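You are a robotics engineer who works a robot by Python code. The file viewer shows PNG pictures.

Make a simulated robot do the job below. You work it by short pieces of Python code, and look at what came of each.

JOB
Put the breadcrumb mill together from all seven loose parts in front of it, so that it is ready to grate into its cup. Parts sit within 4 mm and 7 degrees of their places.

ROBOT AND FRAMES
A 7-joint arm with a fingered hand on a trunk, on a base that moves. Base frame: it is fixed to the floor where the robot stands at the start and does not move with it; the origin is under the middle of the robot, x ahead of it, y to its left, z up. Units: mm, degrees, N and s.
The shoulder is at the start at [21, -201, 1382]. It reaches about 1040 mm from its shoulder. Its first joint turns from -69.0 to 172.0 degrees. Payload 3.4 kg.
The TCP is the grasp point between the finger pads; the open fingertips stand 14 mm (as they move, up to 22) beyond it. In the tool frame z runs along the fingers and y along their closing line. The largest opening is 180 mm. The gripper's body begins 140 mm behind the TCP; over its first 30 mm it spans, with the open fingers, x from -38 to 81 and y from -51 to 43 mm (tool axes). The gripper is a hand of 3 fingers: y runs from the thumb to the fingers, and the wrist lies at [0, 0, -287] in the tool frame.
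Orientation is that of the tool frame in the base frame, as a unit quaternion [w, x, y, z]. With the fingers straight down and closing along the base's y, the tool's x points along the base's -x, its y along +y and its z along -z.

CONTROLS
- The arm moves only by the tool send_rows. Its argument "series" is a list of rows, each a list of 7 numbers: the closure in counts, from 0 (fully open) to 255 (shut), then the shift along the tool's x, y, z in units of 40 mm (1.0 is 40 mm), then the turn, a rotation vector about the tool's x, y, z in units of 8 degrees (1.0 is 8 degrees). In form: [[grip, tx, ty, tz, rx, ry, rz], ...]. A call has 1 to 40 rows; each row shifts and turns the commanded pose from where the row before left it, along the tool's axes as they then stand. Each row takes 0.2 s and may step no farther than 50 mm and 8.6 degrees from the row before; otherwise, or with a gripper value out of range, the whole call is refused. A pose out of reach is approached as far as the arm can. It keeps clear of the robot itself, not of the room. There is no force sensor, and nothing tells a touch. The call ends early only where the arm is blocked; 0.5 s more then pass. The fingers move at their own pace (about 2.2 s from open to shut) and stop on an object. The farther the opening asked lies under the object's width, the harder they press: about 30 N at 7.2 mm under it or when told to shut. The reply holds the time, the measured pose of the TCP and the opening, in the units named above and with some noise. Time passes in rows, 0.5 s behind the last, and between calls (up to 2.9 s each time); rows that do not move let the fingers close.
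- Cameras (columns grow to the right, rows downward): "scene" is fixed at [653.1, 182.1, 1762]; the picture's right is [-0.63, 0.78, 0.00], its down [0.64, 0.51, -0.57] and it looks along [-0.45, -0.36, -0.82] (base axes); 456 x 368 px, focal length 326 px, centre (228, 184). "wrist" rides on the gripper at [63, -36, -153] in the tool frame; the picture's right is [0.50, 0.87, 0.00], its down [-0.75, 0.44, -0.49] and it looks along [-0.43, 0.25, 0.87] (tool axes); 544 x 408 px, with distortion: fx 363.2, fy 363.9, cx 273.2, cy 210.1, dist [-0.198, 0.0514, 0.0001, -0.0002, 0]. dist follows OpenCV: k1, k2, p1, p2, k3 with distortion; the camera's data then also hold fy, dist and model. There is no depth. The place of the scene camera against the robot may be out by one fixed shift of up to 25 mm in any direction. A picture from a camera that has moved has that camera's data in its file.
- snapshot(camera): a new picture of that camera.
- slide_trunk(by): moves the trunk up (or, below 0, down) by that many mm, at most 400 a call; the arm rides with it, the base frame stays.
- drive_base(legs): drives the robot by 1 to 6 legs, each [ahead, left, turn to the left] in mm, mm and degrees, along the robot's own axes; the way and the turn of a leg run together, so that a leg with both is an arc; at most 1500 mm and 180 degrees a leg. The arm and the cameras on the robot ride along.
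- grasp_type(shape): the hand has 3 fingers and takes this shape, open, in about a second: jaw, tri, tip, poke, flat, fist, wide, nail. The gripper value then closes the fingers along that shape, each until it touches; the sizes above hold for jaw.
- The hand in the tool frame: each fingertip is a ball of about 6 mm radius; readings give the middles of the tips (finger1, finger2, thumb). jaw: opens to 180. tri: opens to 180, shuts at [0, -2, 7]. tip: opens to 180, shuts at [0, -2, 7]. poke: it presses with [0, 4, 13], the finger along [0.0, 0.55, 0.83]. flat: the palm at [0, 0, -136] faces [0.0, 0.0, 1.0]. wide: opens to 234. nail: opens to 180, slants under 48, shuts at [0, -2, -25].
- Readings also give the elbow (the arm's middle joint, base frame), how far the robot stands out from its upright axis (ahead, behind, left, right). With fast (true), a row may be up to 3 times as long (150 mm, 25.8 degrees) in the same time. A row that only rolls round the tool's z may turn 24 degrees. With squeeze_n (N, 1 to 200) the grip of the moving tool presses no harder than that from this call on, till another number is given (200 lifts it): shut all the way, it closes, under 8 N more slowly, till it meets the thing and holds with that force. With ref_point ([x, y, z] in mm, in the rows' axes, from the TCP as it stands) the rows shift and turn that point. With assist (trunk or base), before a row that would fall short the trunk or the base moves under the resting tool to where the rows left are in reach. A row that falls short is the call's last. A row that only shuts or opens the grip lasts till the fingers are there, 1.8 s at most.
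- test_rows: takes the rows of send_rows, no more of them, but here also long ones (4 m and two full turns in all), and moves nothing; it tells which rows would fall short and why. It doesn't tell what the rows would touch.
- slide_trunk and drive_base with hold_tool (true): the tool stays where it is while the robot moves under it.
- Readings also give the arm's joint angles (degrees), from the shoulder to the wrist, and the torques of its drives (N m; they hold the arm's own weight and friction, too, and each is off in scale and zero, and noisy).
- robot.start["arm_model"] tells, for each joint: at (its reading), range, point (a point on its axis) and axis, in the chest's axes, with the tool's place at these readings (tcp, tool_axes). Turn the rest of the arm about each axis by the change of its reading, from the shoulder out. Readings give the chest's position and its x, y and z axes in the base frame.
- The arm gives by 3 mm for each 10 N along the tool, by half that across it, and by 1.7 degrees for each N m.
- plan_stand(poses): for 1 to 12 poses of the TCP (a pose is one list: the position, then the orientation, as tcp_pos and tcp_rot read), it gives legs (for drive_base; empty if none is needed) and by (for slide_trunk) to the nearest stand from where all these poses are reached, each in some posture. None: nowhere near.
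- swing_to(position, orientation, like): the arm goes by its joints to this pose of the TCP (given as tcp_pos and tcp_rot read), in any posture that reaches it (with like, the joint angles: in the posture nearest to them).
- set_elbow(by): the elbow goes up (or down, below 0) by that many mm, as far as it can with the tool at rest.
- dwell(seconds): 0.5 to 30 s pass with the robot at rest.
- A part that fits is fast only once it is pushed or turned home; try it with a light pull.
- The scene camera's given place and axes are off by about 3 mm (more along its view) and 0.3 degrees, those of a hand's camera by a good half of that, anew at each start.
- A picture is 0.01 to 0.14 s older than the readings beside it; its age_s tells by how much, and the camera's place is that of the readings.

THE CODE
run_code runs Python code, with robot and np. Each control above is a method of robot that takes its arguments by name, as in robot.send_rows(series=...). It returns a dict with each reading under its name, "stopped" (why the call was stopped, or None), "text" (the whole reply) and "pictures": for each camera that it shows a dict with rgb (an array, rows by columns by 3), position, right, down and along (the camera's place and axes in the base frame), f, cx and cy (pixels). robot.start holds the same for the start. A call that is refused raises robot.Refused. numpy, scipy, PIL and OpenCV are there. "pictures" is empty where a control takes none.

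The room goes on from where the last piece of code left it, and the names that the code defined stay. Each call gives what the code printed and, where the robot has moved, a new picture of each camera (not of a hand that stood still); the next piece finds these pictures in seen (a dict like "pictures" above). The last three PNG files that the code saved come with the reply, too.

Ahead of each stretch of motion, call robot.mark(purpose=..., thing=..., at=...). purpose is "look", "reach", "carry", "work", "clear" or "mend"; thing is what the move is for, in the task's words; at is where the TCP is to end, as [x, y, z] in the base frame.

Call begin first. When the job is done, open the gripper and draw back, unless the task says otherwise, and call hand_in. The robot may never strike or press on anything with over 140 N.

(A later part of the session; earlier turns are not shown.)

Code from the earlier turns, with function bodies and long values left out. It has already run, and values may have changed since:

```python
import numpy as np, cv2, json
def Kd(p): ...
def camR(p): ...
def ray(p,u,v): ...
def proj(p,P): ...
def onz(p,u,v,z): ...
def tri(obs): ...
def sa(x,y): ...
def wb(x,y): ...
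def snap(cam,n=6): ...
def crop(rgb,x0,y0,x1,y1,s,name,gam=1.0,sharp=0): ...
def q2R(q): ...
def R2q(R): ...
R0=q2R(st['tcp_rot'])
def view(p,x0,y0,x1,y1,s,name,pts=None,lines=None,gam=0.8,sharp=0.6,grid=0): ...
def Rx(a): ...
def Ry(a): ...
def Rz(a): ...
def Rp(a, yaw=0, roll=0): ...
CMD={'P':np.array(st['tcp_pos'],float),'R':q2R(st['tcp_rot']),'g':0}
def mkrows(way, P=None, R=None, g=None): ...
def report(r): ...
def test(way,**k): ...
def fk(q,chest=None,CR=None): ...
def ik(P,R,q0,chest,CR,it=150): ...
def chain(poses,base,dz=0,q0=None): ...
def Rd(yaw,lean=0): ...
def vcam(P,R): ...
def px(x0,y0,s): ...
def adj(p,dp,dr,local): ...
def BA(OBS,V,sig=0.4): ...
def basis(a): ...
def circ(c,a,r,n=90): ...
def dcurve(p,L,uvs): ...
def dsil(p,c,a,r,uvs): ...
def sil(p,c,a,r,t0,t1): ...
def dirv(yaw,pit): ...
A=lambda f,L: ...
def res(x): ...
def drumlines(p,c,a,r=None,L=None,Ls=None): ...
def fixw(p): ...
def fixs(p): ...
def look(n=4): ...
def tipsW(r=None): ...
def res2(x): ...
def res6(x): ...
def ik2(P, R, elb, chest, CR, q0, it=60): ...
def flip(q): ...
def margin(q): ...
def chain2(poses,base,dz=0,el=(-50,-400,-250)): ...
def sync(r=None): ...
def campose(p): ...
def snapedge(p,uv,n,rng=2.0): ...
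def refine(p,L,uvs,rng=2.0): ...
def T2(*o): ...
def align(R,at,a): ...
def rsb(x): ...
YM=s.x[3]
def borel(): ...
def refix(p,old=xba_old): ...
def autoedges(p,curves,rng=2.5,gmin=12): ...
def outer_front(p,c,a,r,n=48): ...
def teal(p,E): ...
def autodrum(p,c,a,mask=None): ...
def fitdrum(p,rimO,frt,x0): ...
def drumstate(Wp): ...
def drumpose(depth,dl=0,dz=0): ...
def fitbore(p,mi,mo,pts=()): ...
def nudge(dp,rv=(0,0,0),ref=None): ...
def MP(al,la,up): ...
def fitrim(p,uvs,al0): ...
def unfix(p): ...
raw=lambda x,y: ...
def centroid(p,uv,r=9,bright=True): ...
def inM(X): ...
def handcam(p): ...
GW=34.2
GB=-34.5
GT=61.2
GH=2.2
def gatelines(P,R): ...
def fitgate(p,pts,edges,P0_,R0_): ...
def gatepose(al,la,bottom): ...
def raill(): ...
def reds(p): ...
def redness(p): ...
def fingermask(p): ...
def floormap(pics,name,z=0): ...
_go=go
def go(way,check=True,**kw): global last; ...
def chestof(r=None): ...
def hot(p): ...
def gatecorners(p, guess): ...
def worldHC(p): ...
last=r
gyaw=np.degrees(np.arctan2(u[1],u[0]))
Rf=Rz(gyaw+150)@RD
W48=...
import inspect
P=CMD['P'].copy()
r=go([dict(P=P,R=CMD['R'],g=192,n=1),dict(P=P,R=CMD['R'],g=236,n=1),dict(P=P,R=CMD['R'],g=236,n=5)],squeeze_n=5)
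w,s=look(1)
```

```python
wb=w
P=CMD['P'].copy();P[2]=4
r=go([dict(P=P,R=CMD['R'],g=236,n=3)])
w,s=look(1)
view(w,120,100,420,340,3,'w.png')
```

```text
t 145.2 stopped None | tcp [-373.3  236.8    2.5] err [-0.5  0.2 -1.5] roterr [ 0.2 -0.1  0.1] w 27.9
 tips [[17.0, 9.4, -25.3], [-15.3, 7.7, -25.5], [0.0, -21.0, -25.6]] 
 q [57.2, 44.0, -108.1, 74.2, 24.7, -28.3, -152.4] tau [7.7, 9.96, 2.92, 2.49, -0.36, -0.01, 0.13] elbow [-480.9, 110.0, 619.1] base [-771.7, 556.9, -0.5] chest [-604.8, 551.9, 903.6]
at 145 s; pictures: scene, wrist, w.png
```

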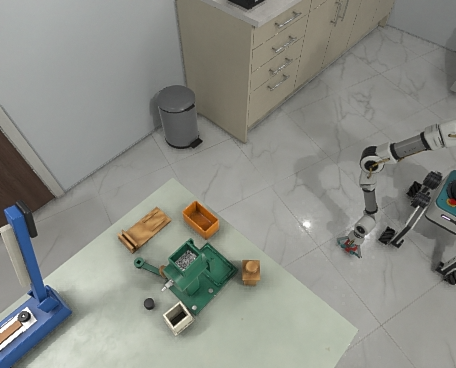

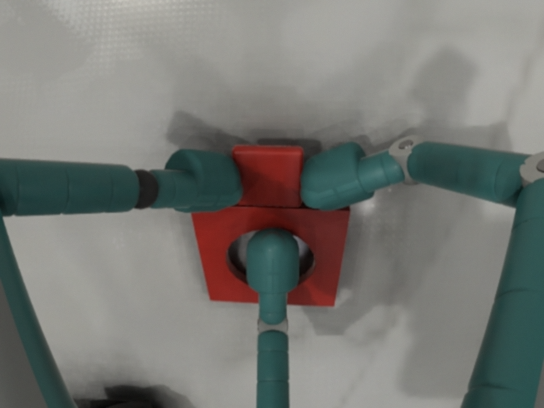

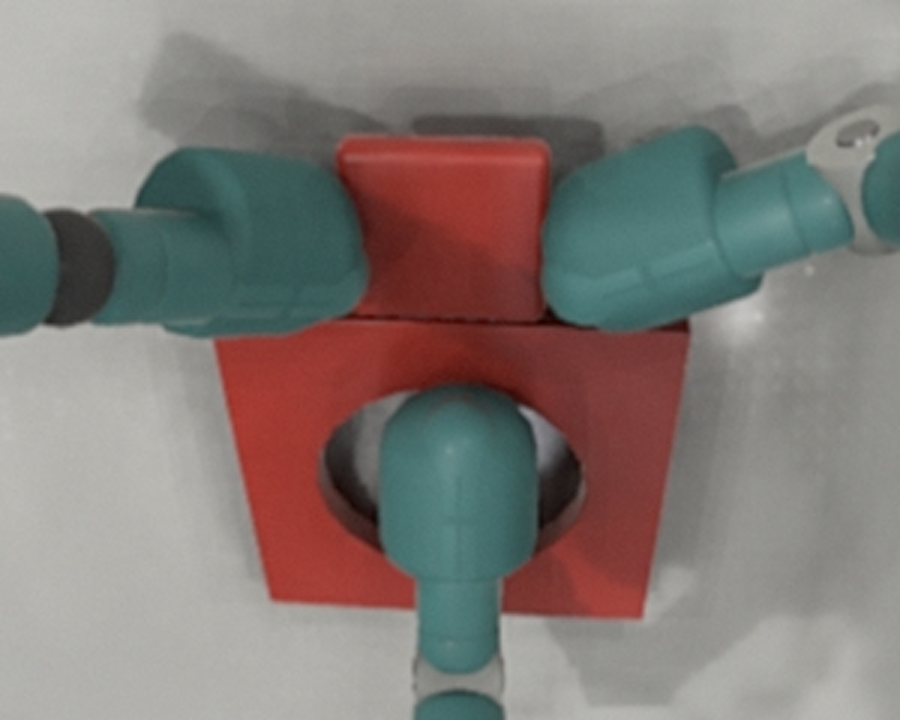

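```python
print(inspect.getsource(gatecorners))
print(GW,GB,GT,GH)
w,s=look(4)
r=last
H,Pc,Rc=worldHC(w)
print(Pc,tipsW())
f=px(120,100,3)
pts=[([GH,GW,GB],f(271,601)),([GH,-GW,GB],f(643,616)),([GH,-GW,34.5],f(689,331)),([GH,13.3,GT],f(338,158)),([GH,-13.3,GT],f(549,161))]
R0=np.c_[[0,0,1],np.cross(dirv(gyaw),[0,0,1]),dirv(gyaw)]
print(R0, np.linalg.det(R0))
for sg in (1,-1):
    pp=[([X[0],sg*X[1],X[2]],uv) for X,uv in pts]
    Pg,Rg=fitgate(H,pp,[],np.array([-410,241,10.]),R0);print(Pg,Rg)
```

```text
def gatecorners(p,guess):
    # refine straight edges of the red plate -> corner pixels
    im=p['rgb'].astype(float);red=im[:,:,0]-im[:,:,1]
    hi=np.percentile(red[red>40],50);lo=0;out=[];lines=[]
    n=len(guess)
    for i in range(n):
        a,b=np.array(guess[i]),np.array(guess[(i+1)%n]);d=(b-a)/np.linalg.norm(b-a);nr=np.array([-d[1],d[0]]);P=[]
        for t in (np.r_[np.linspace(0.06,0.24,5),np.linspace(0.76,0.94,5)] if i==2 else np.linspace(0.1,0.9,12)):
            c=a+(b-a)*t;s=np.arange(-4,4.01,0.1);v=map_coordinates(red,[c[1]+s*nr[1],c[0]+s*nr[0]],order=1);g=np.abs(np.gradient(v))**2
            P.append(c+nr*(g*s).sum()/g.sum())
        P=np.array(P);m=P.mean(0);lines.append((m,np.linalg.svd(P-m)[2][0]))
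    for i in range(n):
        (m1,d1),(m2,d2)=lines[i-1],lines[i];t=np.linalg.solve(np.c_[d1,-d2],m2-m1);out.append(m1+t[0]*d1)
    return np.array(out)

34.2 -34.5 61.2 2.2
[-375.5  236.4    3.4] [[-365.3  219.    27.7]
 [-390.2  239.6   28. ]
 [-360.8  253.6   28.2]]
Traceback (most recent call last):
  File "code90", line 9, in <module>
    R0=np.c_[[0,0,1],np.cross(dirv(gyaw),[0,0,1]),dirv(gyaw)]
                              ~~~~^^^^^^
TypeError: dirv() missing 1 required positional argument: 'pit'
at 145 s; pictures: none, as the robot has not moved
```

```python
d_=dirv(gyaw,0)
R0=np.c_[[0,0,1],np.cross(d_,[0,0,1]),d_]
print(R0, np.linalg.det(R0))
for sg in (1,-1):
    pp=[([X[0],sg*X[1],X[2]],uv) for X,uv in pts]
    Pg,Rg=fitgate(H,pp,[],np.array([-410,241,10.]),R0);print(Pg,Rg)
    print('tips in gate',(tipsW()-Pg)@Rg)
    print('bottom corners',[Pg+Rg@np.array([-GH,a*GW,GB]) for a in (1,-1)])
    view(H,120,100,420,340,3,f'w{sg}.png',pts=tipsW(),lines=gatelines(Pg,Rg))
```

```text
[[ 0.  -0.1  1. ]
 [ 0.  -1.  -0.1]
 [ 1.   0.   0. ]] 1.0000000000000002
[ -1.1   0.3   7.6 174.7 -19.7  16.6] [ 0.3  0.  -0.8  0.1  0.4 -0.4 -0.2 -0.1 -0.   0.3]
[-411.1  241.3   17.6] [[ 0.2  0.1  1. ]
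 [-0.1  1.  -0.1]
 [-1.  -0.1  0.2]]
tips in gate [[  0.  -17.6  48.9]
 [ -6.3   0.   22.5]
 [ -2.3  17.1  49.9]]
bottom corners [array([-441.4,  278.9,   11.2]), array([-449.1,  211. ,   15.3])]
[ -0.3  -0.    3.3  -4.6 -10.3   0.6] [ 0.3  0.  -0.8  0.1  0.4 -0.4 -0.2 -0.1 -0.   0.3]
[-410.3  241.    13.3] [[-0.2 -0.1  1. ]
 [ 0.1 -1.  -0.1]
 [ 1.   0.1  0.2]]
tips in gate [[  4.4  17.6  48.9]
 [ 10.7  -0.   22.5]
 [  6.7 -17.1  49.9]]
bottom corners [array([-447.5,  210.3,    6.7]), array([-439.8,  278.2,    2.6])]
at 145 s; pictures: w1.png, w-1.png
```

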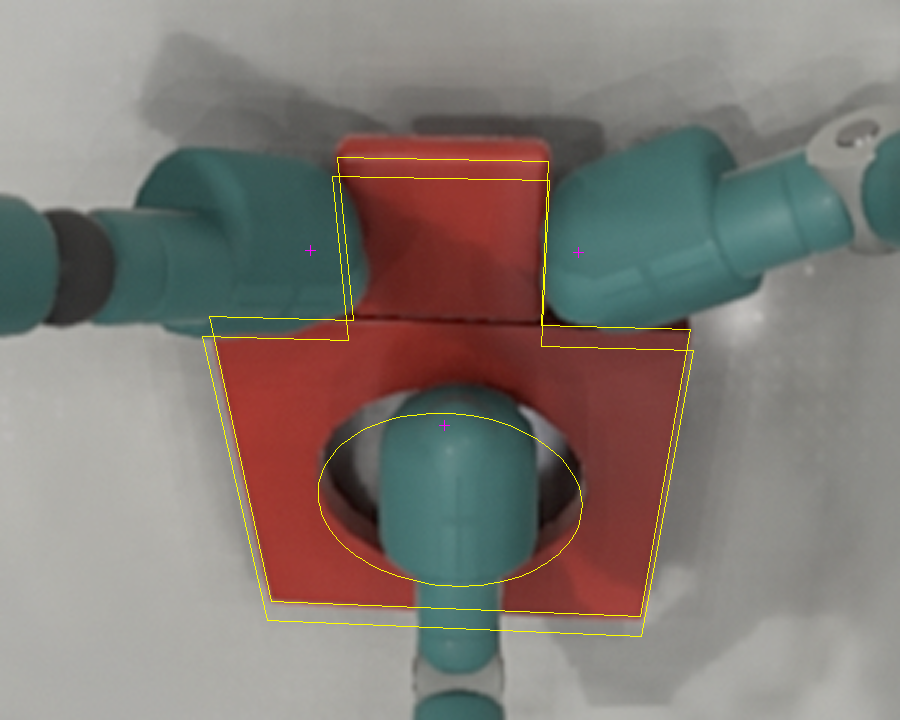

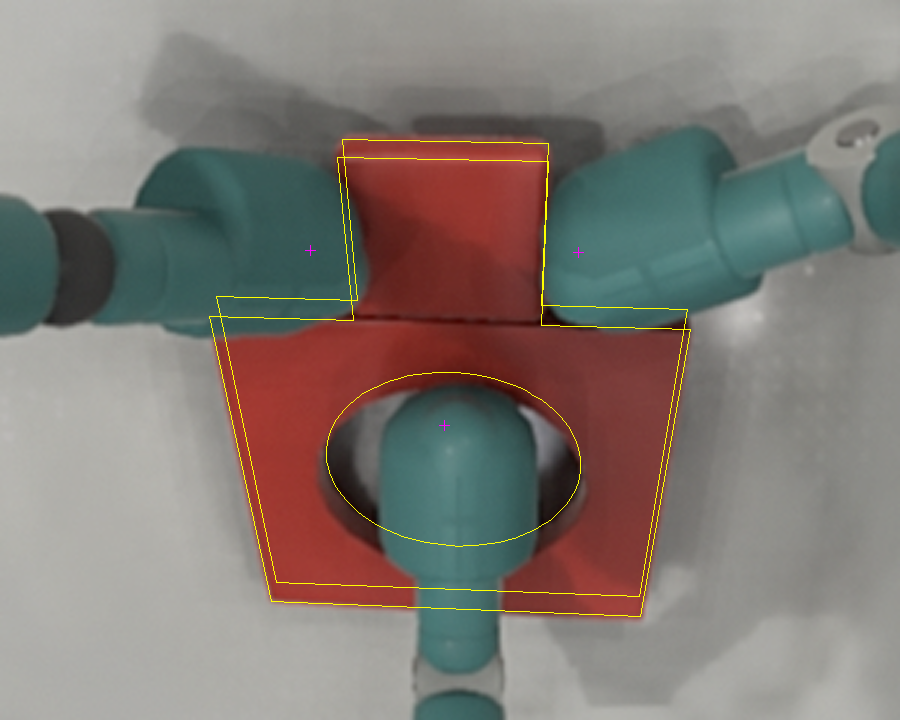

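```python
def gateT(p,pts,edges=[],P0=None,R0_=None):
    H=handcam(p)
    if P0 is None:
        P0=Rf.T@(np.array([-410,241,2.])-np.array([-373,237,-19.]));R0_=Rf.T@R0
    return fitgate(H,pts,edges,P0,R0_)+(H,)
f=px(120,100,3)
pb=[([GH,-GW,GB],f(272,701)),([GH,GW,GB],f(672,692)),([GH,GW,34.5],f(706,345)),([GH,-GW,34.5],f(209,362)),([GH,-13.3,GT],f(343,172)),([GH,13.3,GT],f(555,168))]
Pg0,Rg0,H0=gateT(wb,pb)
tb=np.array([[18.1, 10.8, -26.1], [-17.2, 9.8, -25.7], [-0.3, -22.1, -25.4]])
print(Pg0,Rg0);print((tb-Pg0)@Rg0)
view(H0,120,100,420,340,3,'a.png',pts=tb,lines=gatelines(Pg0,Rg0))
pa=[([GH,-GW,GB],f(271,601)),([GH,GW,GB],f(643,616)),([GH,GW,34.5],f(689,331)),([GH,-13.3,GT],f(338,158)),([GH,13.3,GT],f(549,161))]
Pg1,Rg1,H1=gateT(w,pa)
ta=np.array(last['fingertips'])
print(Pg1,Rg1);print((ta-Pg1)@Rg1)
view(H1,200,130,340,280,7,'b.png',gam=0.6)
view(s,325,220,385,275,14,'c.png')
```

```text
[ 0.4  1.1 -1.7 -0.2  0.2 -2.3] [ 0.6  0.2 -0.6 -0.1  0.1  0.3 -0.  -0.3 -0.2  0.4  0.2 -0.7]
[-31.6  20.  -22.7] [[-0.   0.5  0.8]
 [-0.   0.8 -0.5]
 [-1.  -0.  -0. ]]
[[  3.3  18.8  47. ]
 [  3.   -0.9  17.7]
 [  2.7 -18.9  49. ]]
[ 1.3 -1.7 11.1  2.3 11.2 -0.7] [ 0.3  0.  -0.8  0.1  0.4 -0.4 -0.2 -0.1 -0.   0.3]
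[-30.7  17.2  -9.9] [[-0.2  0.5  0.8]
 [ 0.   0.9 -0.5]
 [-1.  -0.1 -0.2]]
[[  5.5  18.3  47. ]
 [ 11.9   0.6  20.7]
 [  7.9 -16.4  48.1]]
at 145 s; pictures: a.png, b.png, c.png
```

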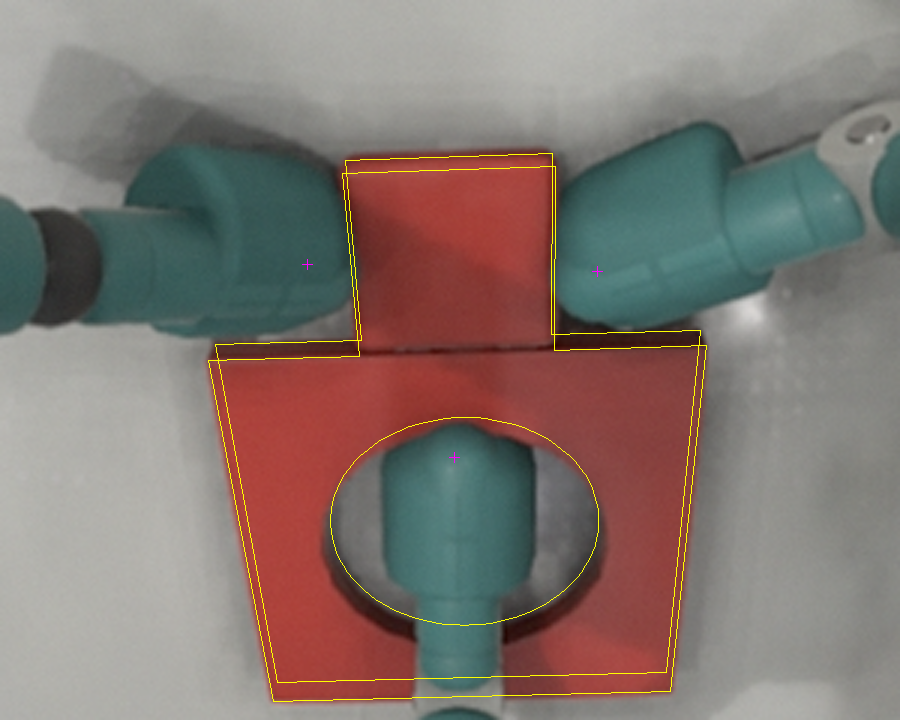

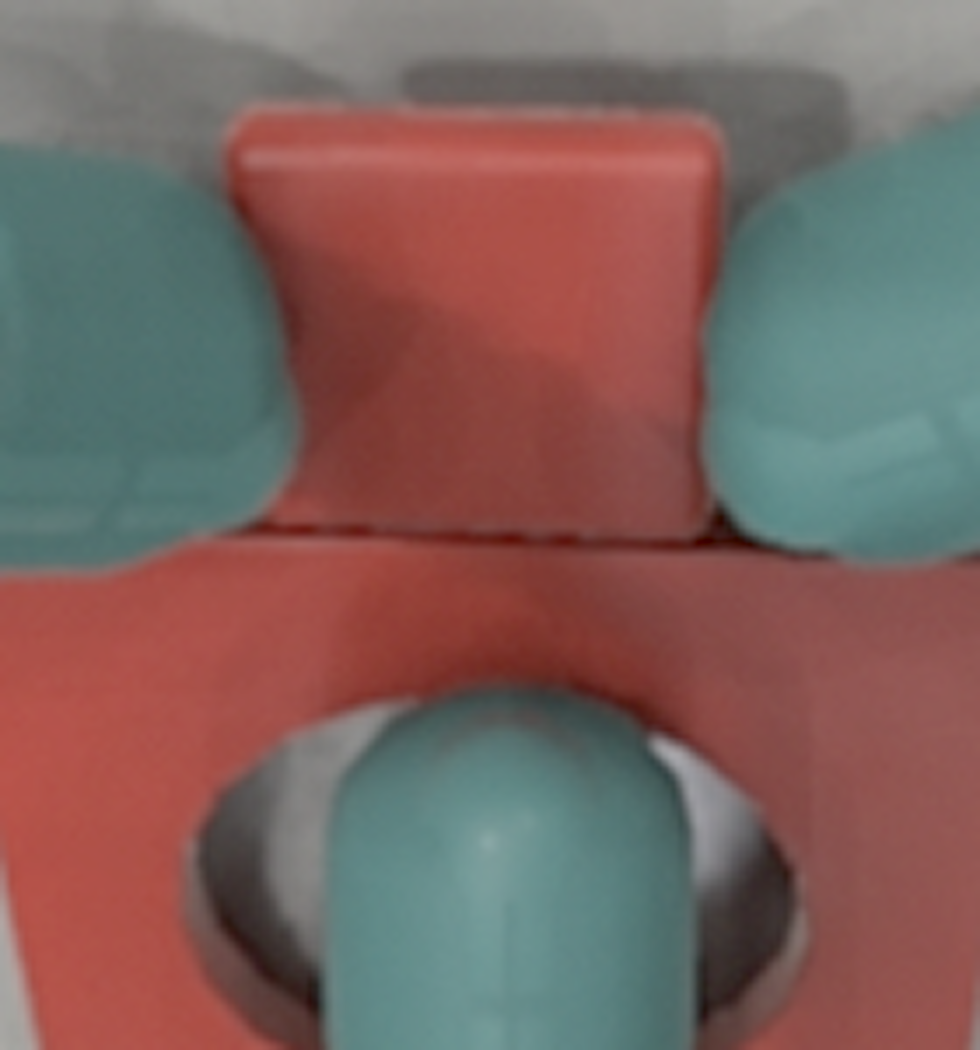

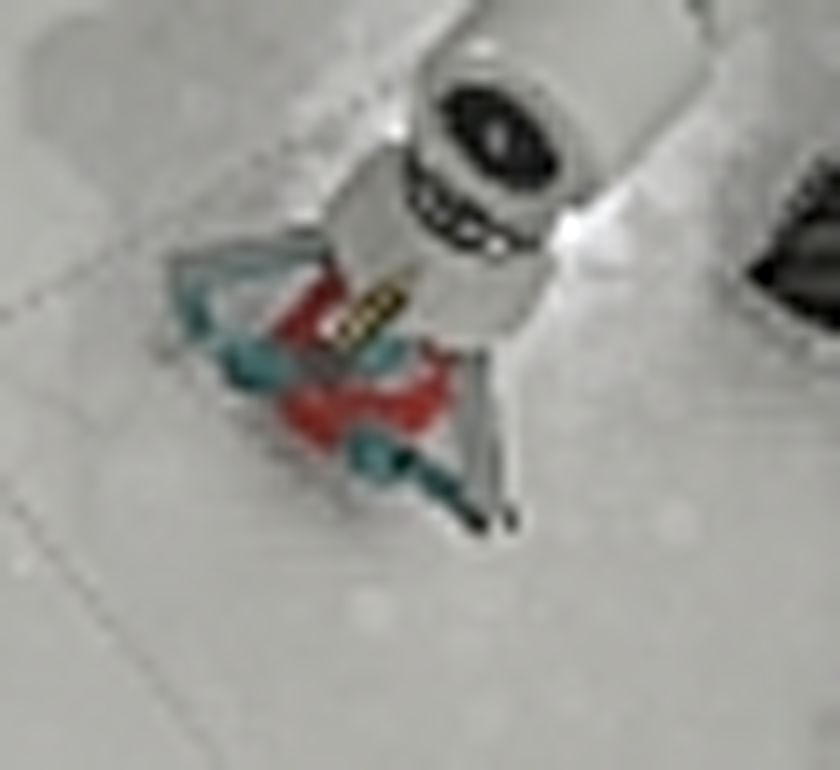

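```python
P=CMD['P'].copy();P[2]=20
r=go([dict(P=P,R=CMD['R'],g=236,n=2)])
w,s=look(2)
view(w,120,100,420,340,3,'w.png')
```

```text
t 146.4 stopped None | tcp [-374.2  235.8   18.4] err [-1.4 -0.8 -1.6] roterr [ 0.2 -0.1  0.1] w 26.1
 tips [[17.0, 9.4, -25.3], [-11.6, 6.5, -27.0], [-0.2, -20.6, -24.3]] 
 q [58.2, 46.4, -108.2, 78.5, 24.2, -30.3, -152.0] tau [7.35, 9.12, 3.37, 2.56, -0.39, 0.15, 0.06] elbow [-477.5, 93.9, 633.4] base [-771.7, 556.9, -0.4] chest [-604.8, 551.9, 903.6]
at 146 s; pictures: scene, wrist, w.png
```

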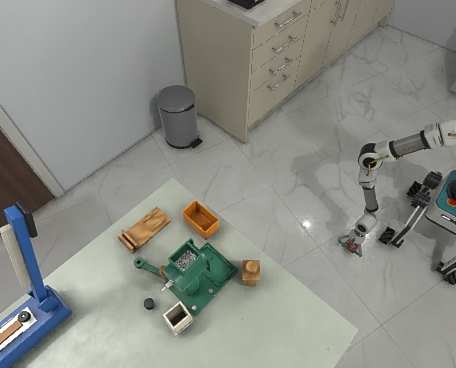

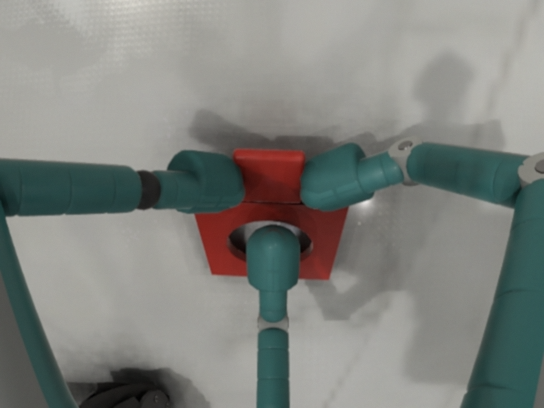

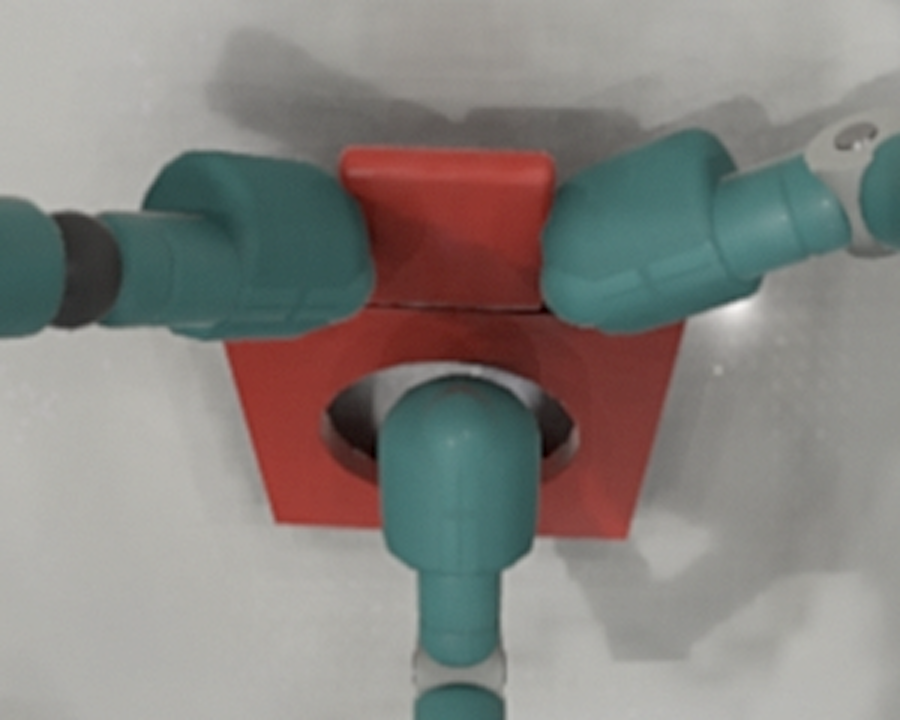

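```python
pa=[([GH,-GW,GB],f(275,522)),([GH,GW,GB],f(628,539)),([GH,-13.3,GT],f(340,171)),([GH,13.3,GT],f(555,175)),([-GH,13.3,GT],f(552,152)),([-GH,-13.3,GT],f(344,147))]
ed=[(([GH,-GW,GB],[GH,-GW,34.5]),np.array([f(226,343),f(250,432)])),(([GH,GW,GB],[GH,GW,34.5]),np.array([f(686,324),f(657,432)])),(([GH,-13,34.5],[GH,13,34.5]),np.array([f(380,307),f(530,313)]))]
Pg2,Rg2,H2=gateT(w,pa,ed,Pg1,Rg1)
ta=np.array(last['fingertips'])
print(Pg2,Rg2);print((ta-Pg2)@Rg2)
Pt=np.array(last['tcp_pos']);Rt=q2R(last['tcp_rot'])
print([Pt+Rt@(Pg2+Rg2@np.array([-GH,a*GW,GB])) for a in (1,-1)])
view(H2,120,100,420,340,3,'a.png',pts=ta,lines=gatelines(Pg2,Rg2))
view(H2,200,130,340,290,6,'b.png',gam=0.6)
```

```text
[ 2.7 -1.8  9.5  6.7  9.9  0.5] [ 0.7  0.4 -0.2 -0.1 -0.1 -0.2 -0.2  0.8  0.7  0.3 -0.  -0.3 -0.4  0.1 -0.  -0.  -0.2 -0.3]
[-28.   15.3  -0.3] [[-0.4  0.5  0.8]
 [ 0.2  0.9 -0.5]
 [-0.9 -0.  -0.4]]
[[  5.9  18.   48.3]
 [ 17.3   1.6  27.5]
 [  6.6 -16.6  48.2]]
[array([-441. ,  209.7,    4.8]), array([-432.2,  277.4,    1.8])]
at 146 s; pictures: a.png, b.png
```

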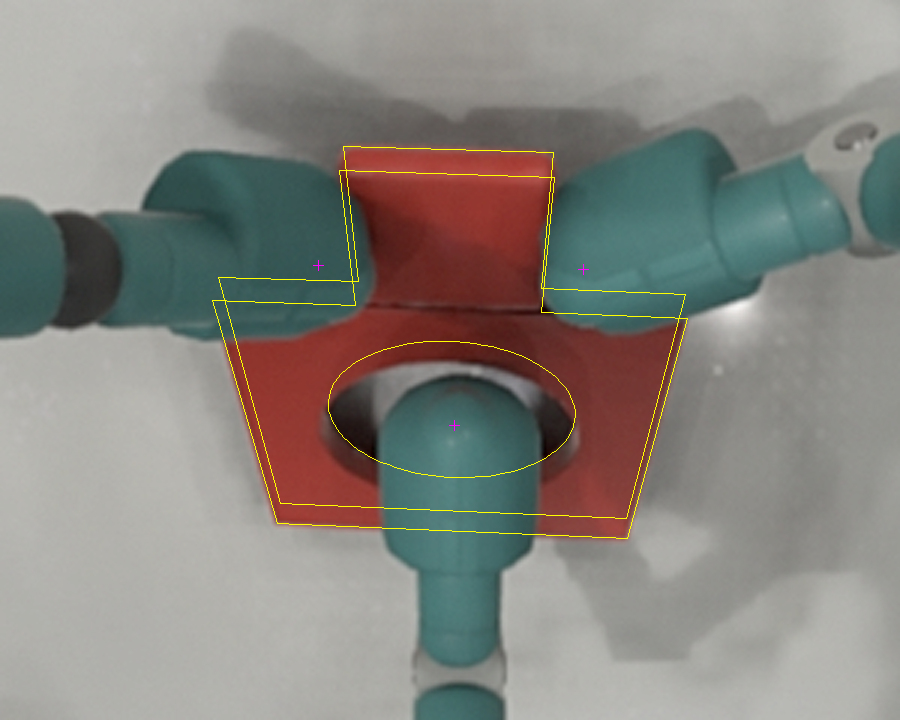

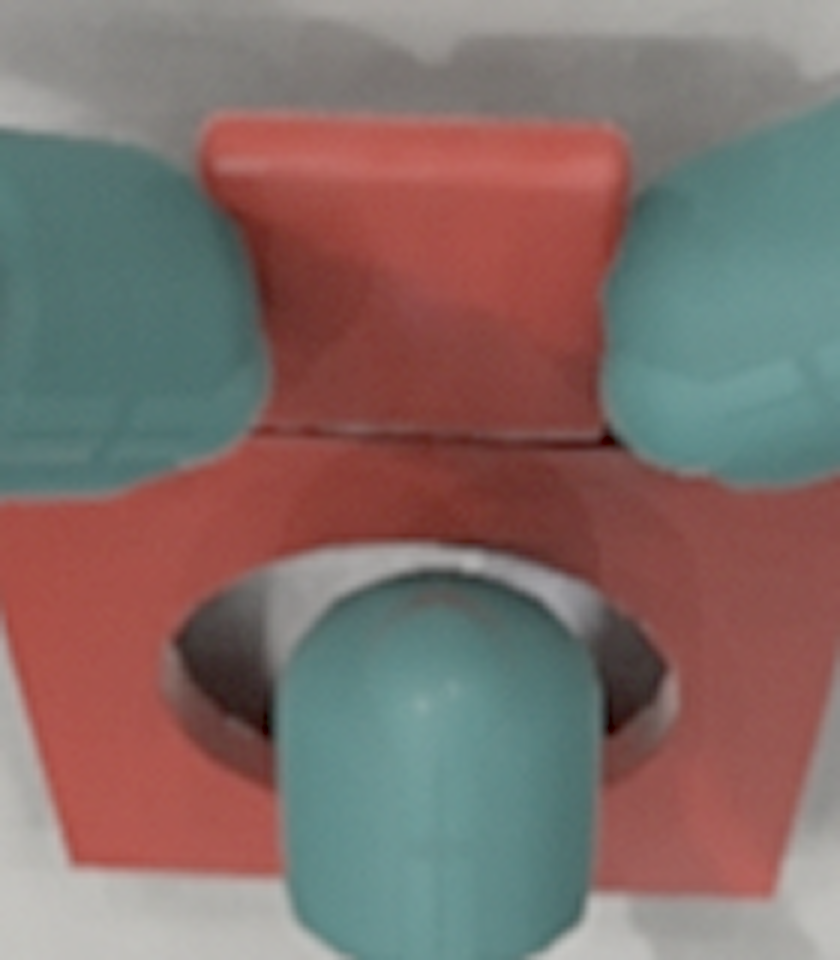

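```python
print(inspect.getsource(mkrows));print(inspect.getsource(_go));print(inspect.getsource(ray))
def onplane(p,uv,n,P0=np.zeros(3)):
    o=p['position'];d=ray(p,uv)
    if isinstance(d,tuple): d=d[1]
    d=np.array(d).ravel()
    return o+d*((P0-o)@n)/(d@n)
n1=np.array([-np.sin(np.radians(30)),np.cos(np.radians(30)),0])
for uv in [(403,149),(540,172),(330,180)]:
    X=onplane(H2,uv,n1);print(X,np.hypot(X[0],X[1]))
for uv in [(148,190),(2,188)]:
    X=onplane(H2,uv,np.array([1.,0,0]));print(X)
Hh=Pg2+Rg2@np.array([0,0,48.2]);print(Hh, Pt+Rt@Hh)
```

```text
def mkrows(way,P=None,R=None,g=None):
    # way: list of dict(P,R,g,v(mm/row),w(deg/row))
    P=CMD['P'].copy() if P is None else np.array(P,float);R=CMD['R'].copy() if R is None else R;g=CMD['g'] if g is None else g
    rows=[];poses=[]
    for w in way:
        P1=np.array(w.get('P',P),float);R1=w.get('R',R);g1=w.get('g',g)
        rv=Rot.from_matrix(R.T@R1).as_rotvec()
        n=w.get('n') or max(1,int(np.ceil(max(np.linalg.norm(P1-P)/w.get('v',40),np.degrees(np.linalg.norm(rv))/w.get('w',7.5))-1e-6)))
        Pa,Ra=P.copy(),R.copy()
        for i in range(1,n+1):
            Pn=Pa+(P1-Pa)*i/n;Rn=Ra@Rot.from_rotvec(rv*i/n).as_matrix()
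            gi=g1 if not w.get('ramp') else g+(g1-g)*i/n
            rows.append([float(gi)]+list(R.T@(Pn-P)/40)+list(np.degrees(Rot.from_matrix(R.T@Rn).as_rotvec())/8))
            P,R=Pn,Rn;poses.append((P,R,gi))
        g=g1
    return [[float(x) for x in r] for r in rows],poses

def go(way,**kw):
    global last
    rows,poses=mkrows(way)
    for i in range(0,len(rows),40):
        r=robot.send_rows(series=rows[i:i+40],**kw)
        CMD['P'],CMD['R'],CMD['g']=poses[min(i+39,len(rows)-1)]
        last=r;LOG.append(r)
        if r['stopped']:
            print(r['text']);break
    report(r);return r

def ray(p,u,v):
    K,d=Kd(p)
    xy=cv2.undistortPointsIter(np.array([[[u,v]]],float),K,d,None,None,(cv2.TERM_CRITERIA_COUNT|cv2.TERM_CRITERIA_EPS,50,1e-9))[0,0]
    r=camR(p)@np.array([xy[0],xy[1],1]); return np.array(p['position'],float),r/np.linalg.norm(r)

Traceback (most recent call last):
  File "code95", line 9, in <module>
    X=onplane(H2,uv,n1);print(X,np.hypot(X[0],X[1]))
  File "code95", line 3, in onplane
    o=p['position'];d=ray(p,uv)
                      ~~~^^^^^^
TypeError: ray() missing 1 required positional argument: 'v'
at 146 s; pictures: none, as the robot has not moved
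```

```python
def onplane(p,uv,n,P0=np.zeros(3)):
    o,d=ray(p,*uv);n=np.array(n,float)
    return o+d*((np.array(P0)-o)@n)/(d@n)
for uv in [(403,149),(540,172),(330,180)]:
    X=onplane(H2,uv,n1);print(X,np.hypot(X[0],X[1]))
for uv in [(148,190),(2,188)]:
    X=onplane(H2,uv,np.array([1.,0,0]));print(X)
Hh=Pg2+Rg2@np.array([0,0,48.2]);print(Hh, Pt+Rt@Hh)
```

```text
[ 48.9  28.2 -27.3] 56.43952745700627
[ 70.   40.4 -74.4] 80.87880912916582
[ 22.9  13.2 -23.2] 26.48585331948668
[ -0.  -45.4 -51.1]
[ -0.  -76.7 -80.5]
[ 10.3  -7.1 -19. ] [-361.7  235.3   37.4]
at 146 s; pictures: none, as the robot has not moved
```

```python
def hp(phi,yaw,H):
    # tool pose with hinge at H, hand tilted phi from straight down toward yaw
    R=Rz(yaw)@Ry(-phi)@Rz(-gyaw)@Rf
    return dict(P=np.array(H)-R@Hh,R=R)
print(hp(60,gyaw,[0,0,0])['R'])
H0_=CMD['P']+CMD['R']@Hh
way=[]
for i in range(1,13):
    phi=5*i;th=23+(90-23)*i/12
    z=82.7*np.sin(np.radians(th))+2.2*np.cos(np.radians(th))+(H0_[2]-34.3)+(6 if i==12 else 0)
    H=H0_+dirv(gyaw,0)*215*np.sin(np.radians(phi));H[2]=z
    way.append(dict(hp(phi,gyaw,H),n=1));print(phi,H.round(1))
test(way)
```

```text
[[ 0.4 -0.3  0.9]
 [-0.5 -0.8 -0.1]
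 [ 0.7 -0.4 -0.5]]
5 [-341.7  233.9   46.2]
10 [-323.2  231.7   53. ]
15 [-305.   229.6   59.3]
20 [-287.3  227.5   65.1]
25 [-270.1  225.5   70.3]
30 [-253.5  223.5   74.9]
35 [-237.8  221.7   78.8]
40 [-223.1  219.9   82. ]
45 [-209.3  218.3   84.5]
50 [-196.7  216.8   86.3]
55 [-185.4  215.5   87.2]
60 [-175.4  214.3   93.4]
at 146 s; pictures: scene, wrist
```

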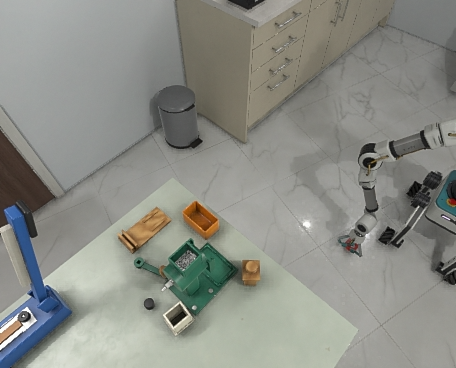

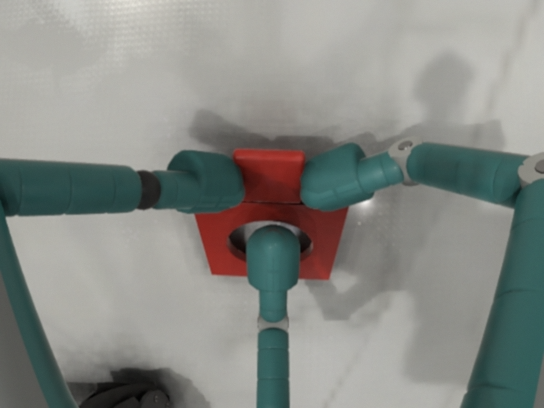

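```python
print(test(way))
robot.mark(purpose='mend',thing='red gate',at=[float(x) for x in way[-1]['P']])
r=go(way)
w,s=look(1)
view(w,120,100,420,340,3,'w.png')
```

```text
every row is in reach
fingertips at the last pose, as now bent (base frame): [[-185.0, 197.0, 94.0], [-196.0, 215.0, 74.0], [-181.0, 231.0, 94.0]]
t 150.1 stopped None | tcp [-166.4  213.2   72.6] err [-1.   1.1 -0.5] roterr [ 0.1  0.2 -0.1] w 26.1
 tips [[17.0, 9.4, -25.3], [-11.6, 6.5, -27.0], [-0.2, -20.6, -24.3]] 
 q [42.2, 30.6, -76.5, 35.2, -89.4, -43.4, -68.5] tau [5.76, 9.14, 2.89, 1.46, 0.23, -0.53, 0.08] elbow [-526.0, 186.6, 553.9] base [-771.7, 556.9, -0.4] chest [-605.0, 552.1, 903.7]
at 150 s; pictures: scene, wrist, w.png
```

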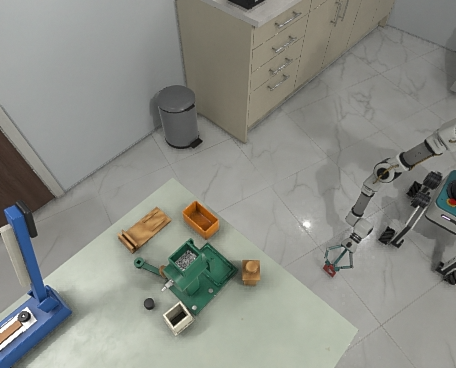

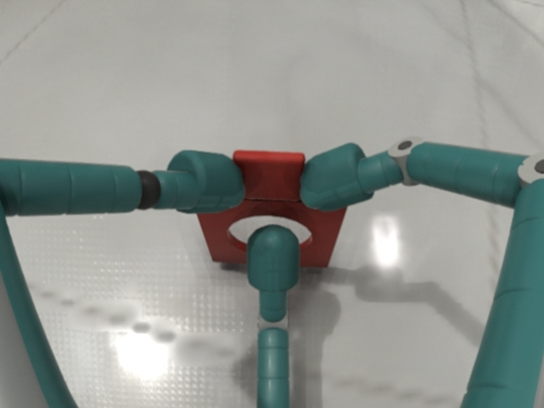

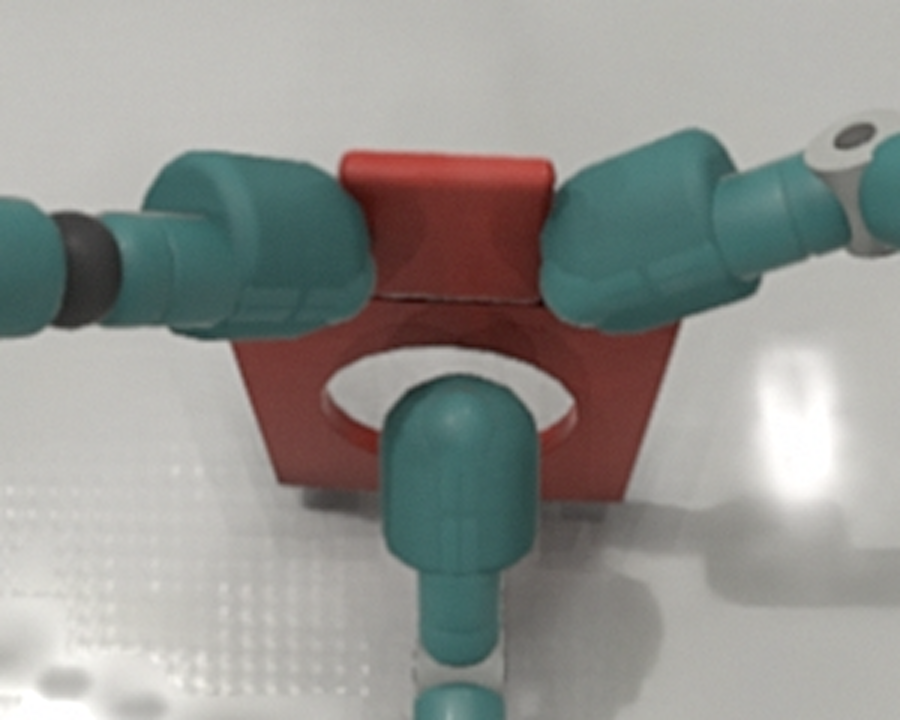

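```python
H1_=CMD['P']+CMD['R']@Hh
way=[dict(hp(72,gyaw,H1_+[4,0,45]),n=3),dict(hp(85,YM,H1_+[10,20,150]),n=4),dict(hp(85,YM,H1_+[10,50,280]),n=4)]
robot.mark(purpose='carry',thing='red gate',at=[-160,262,830])
r=go(way)
w,s=look(1)
view(w,120,100,420,340,3,'w.png')
```

```text
t 152.9 stopped None | tcp [-150.5  263.4  362.6] err [-2.9  1.2  3.3] roterr [0.1 0.  0.2] w 26.1
 tips [[17.0, 9.4, -25.3], [-11.6, 6.5, -27.0], [-0.2, -20.6, -24.3]] 
 q [33.5, 52.9, -68.8, 88.2, -84.1, -66.1, -97.9] tau [4.65, 11.92, 4.67, 4.83, -0.43, -0.68, 0.13] elbow [-578.9, 65.7, 636.4] base [-771.7, 556.9, -0.5] chest [-604.9, 551.8, 903.1]
at 153 s; pictures: scene, wrist, w.png
```

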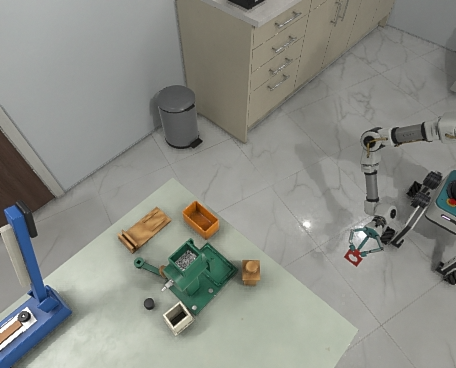

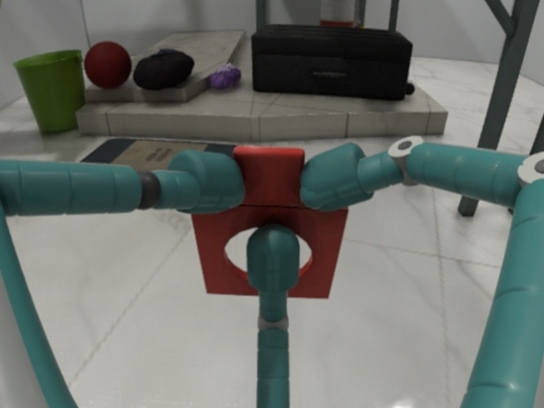

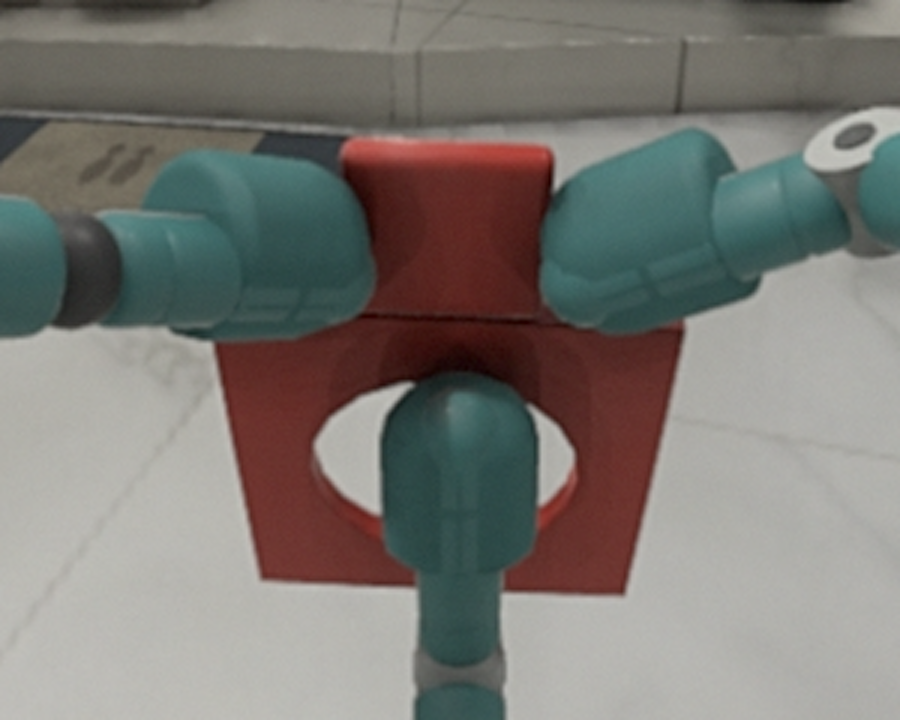

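```python
pa=[([GH,-GW,GB],f(261,578)),([GH,GW,GB],f(626,594)),([GH,GW,34.5],f(684,330)),([GH,-13.3,GT],f(340,161)),([GH,13.3,GT],f(555,166)),([-GH,13.3,GT],f(552,146)),([-GH,-13.3,GT],f(344,138))]
ed=[(([GH,-GW,GB],[GH,-GW,34.5]),np.array([f(215,343),f(238,460)])),(([GH,-13,34.5],[GH,13,34.5]),np.array([f(380,317),f(530,323)]))]
Pg3,Rg3,H3=gateT(w,pa,ed,Pg1,Rg1)
ta=np.array(last['fingertips'])
print(Pg3,Rg3);print((ta-Pg3)@Rg3);print(q2R(last['tcp_rot'])@Rg3)
r=robot.slide_trunk(by=240);print(r['stopped']);last=r;sync();report(r)
r=robot.slide_trunk(by=238);print(r['stopped']);last=r;sync();report(r)
```

```text
[ 0.1 -1.5  2.8  2.9  2.4  1.3] [ 0.5 -0.  -0.2  0.2  0.8 -0.4  0.1 -0.6 -0.7  0.3  0.1  0.3  0.2  0.5 -0.5 -0.3 -0.3 -0.2]
[-30.6  15.7  -7.1] [[-0.2  0.5  0.8]
 [ 0.1  0.9 -0.5]
 [-1.  -0.  -0.2]]
[[  5.8  18.2  47.7]
 [ 14.    1.9  25.3]
 [  6.4 -16.4  47.2]]
[[-1.  -0.1 -0.2]
 [ 0.1 -1.  -0. ]
 [-0.2 -0.   1. ]]
None
t 156.5 stopped None | tcp [-149.8  260.6  598.5] err [0. 0. 0.] roterr [0. 0. 0.] w 26.1
 tips [[17.0, 9.4, -25.3], [-11.6, 6.5, -27.0], [-0.2, -20.6, -24.3]] 
 q [13.8, 42.8, -55.6, 74.4, -89.3, -48.8, -95.5] tau [7.89, 10.12, 6.28, 5.96, 0.07, -0.5, 0.01] elbow [-661.2, 110.6, 844.2] base [-771.8, 556.9, -0.5] chest [-730.4, 551.3, 1143.2]
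None
t 160.1 stopped None | tcp [-148.8  261.5  837.8] err [0. 0. 0.] roterr [0. 0. 0.] w 26.1
 tips [[17.0, 9.4, -25.3], [-11.6, 6.5, -27.0], [-0.2, -20.6, -24.3]] 
 q [7.9, 38.4, -48.9, 69.1, -95.2, -42.7, -93.0] tau [8.51, 10.09, 7.07, 6.0, 0.19, -0.59, 0.1] elbow [-688.1, 135.3, 1069.4] base [-771.7, 556.9, -0.5] chest [-767.5, 549.9, 1380.3]
at 160 s; pictures: scene, wrist
```

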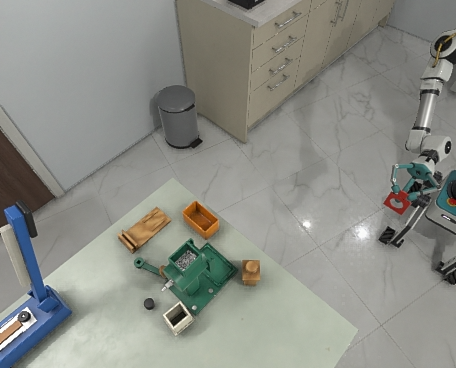

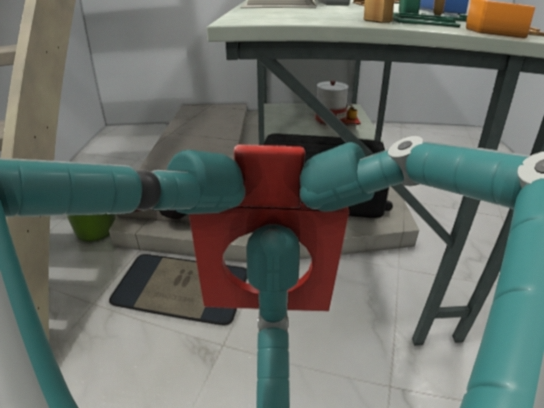

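```python
print([ (j['range']) for j in robot.start['arm_model']['joints']] if 'joints' in robot.start['arm_model'] else robot.start['arm_model'])
B0=np.array(last['robot x, y, heading'])
def rel2now(X,B1):
    # a point at X with the base at B1 -> where it is now
    return np.r_[B0[:2],0]+Rz(B0[2]-B1[2])@(np.array(X)-np.r_[B1[:2],0])
for B1 in ([-100,100,0],[-110,128,0],[-120,60,0]):
    way=[dict(hp(85,YM+B0[2],rel2now([425,-61,1135],B1))),dict(hp(85,YM+B0[2],rel2now([449,-62,1130],B1))),dict(hp(85,YM+B0[2],rel2now([449,-62,1058],B1))),dict(hp(85,YM+B0[2],rel2now([410,-60,1058],B1)))]
    print(B1,test(way))
```

```text
{'at': [45.63, 129.17, -34.43, 116.31, -58.8, 93.23, 91.31], 'range': [[-66.0, 170.0], [-23.0, 147.0], [-147.0, 147.0], [2.0, 144.0], [-164.0, 164.0], [-115.0, 115.0], [-172.0, 172.0]], 'point': [[19.7, -117.9, 1.3], [19.7, -192.9, 1.7], [-32.5, -282.1, 53.2], [-125.5, -501.6, 182.5], [-12.4, -526.2, 206.1], [227.1, -454.1, 219.4], [227.2, -454.7, 164.4]], 'axis': [[0.0, -1.0, 0.0059], [-0.6991, -0.0042, -0.715], [-0.4516, -0.7727, 0.4461], [-0.062, 0.526, 0.8482], [0.998, 0.0239, 0.0581], [-0.0233, 0.9997, -0.0108], [0.0021, -0.0108, -0.9999]], 'slides': [False, False, False, False, False, False, False], 'tcp': [227.7, -457.2, -67.8], 'tool_axes': [[-1.0, -0.0005, -0.0021], [-0.0005, 0.9999, -0.0108], [0.0021, -0.0108, -0.9999]]}
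[-100, 100, 0] every row is in reach
fingertips at the last pose, as now bent (base frame): [[-270.0, 376.0, 1055.0], [-273.0, 393.0, 1031.0], [-268.0, 411.0, 1055.0]]
[-110, 128, 0] every row is in reach
fingertips at the last pose, as now bent (base frame): [[-261.0, 348.0, 1055.0], [-264.0, 365.0, 1031.0], [-258.0, 382.0, 1055.0]]
[-120, 60, 0] every row is in reach
fingertips at the last pose, as now bent (base frame): [[-250.0, 416.0, 1055.0], [-253.0, 433.0, 1031.0], [-248.0, 450.0, 1055.0]]
at 160 s; pictures: scene, wrist
```

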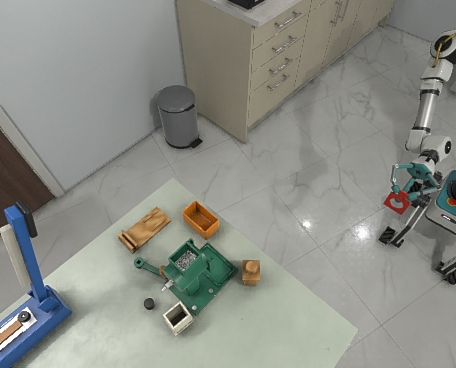

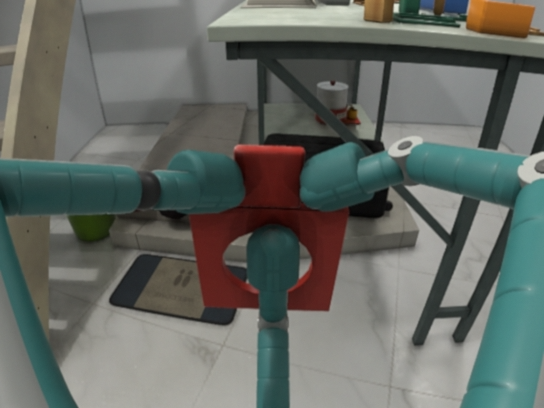

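```python
B1=[-115,110,0]
robot.mark(purpose='carry',thing='red gate',at=[430,-61,1122])
r=go([dict(hp(85,YM+B0[2],rel2now([412,-60,1135],B1)),v=36)])
def legto(B1,B0=None):
    B0=np.array(last['robot x, y, heading'] if B0 is None else B0,float)
    th=B1[2]-B0[2];d=np.array([B1[0]-B0[0],B1[1]-B0[1],0])
    l=Rz(-(B0[2]+th/2))@d/np.sinc(np.radians(th)/2/np.pi)
    return [float(l[0]),float(l[1]),float(th)]
w,s=look(1)
view(w,120,100,420,340,3,'w.png')
print(legto(B1))
```

```text
t 163.2 stopped None | tcp [-226.8  382.7 1119.1] err [ 1.7  2.7 -1.8] roterr [-0.4 -0.2  0.4] w 26.0
 tips [[15.5, 10.5, -24.8], [-11.6, 6.5, -27.0], [-0.2, -20.6, -24.3]] 
 q [-0.5, 38.1, -45.1, 127.6, -54.6, -60.4, -161.8] tau [5.63, 5.15, 4.74, 8.62, -1.06, 0.07, 0.04] elbow [-733.6, 135.9, 1065.4] base [-771.7, 556.9, -0.4] chest [-766.9, 551.4, 1379.7]
[658.2573080531382, -444.6058694452908, 0.4]
at 163 s; pictures: scene, wrist, w.png
```

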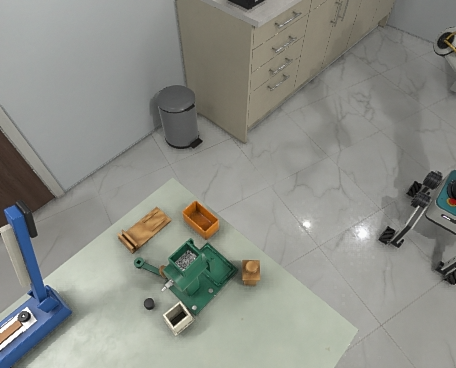

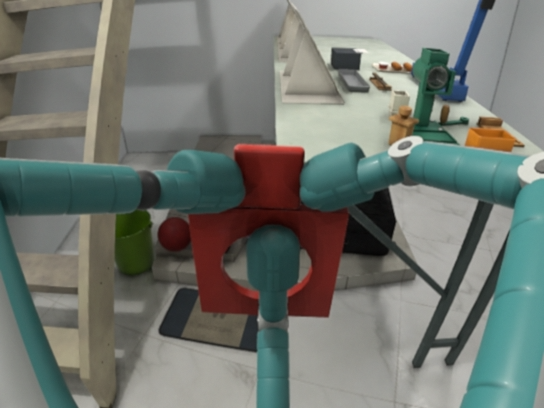

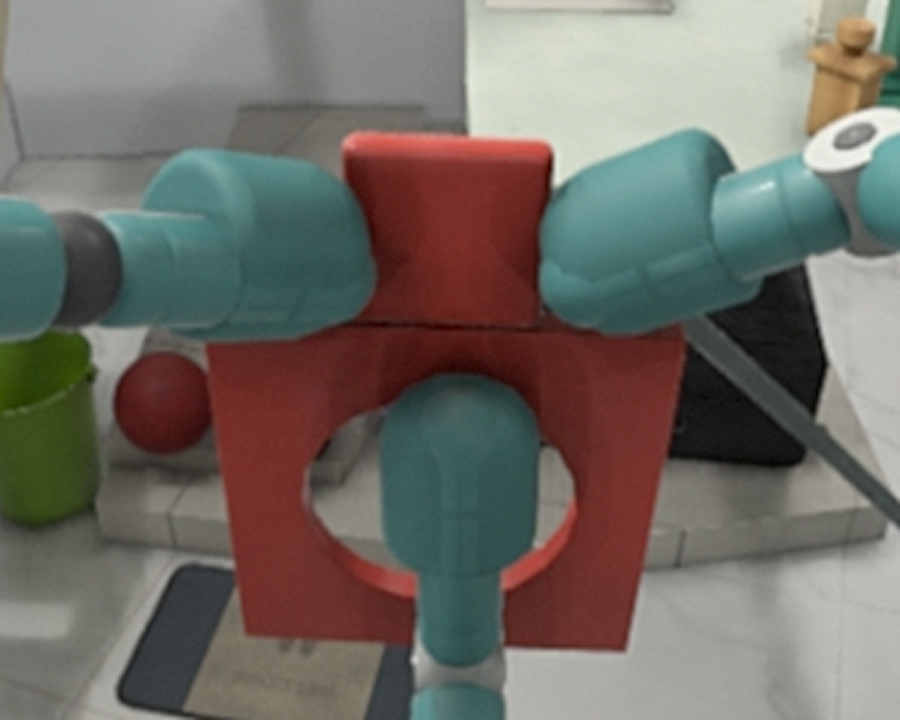

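```python
r=robot.drive_base(legs=[legto(B1)]);print(r['stopped']);last=r;sync();report(r)
w,s=look(4)
view(w,120,100,420,408,3,'w.png',lines=raill())
```

```text
None
t 167.9 stopped None | tcp [ 449.9  -30.8 1118.9] err [0. 0. 0.] roterr [0. 0. 0.] w 26.0
 tips [[15.5, 10.5, -24.8], [-11.6, 6.5, -27.0], [-0.2, -20.6, -24.3]] 
 q [-0.6, 38.1, -45.1, 127.6, -54.7, -60.4, -161.8] tau [6.09, 6.41, 5.82, 7.9, -0.87, 0.4, 0.11] elbow [-47.7, -295.6, 1063.4] base [-104.2, 124.7, 1.7] chest [-97.3, 118.1, 1380.9]
at 168 s; pictures: scene, wrist, w.png
```

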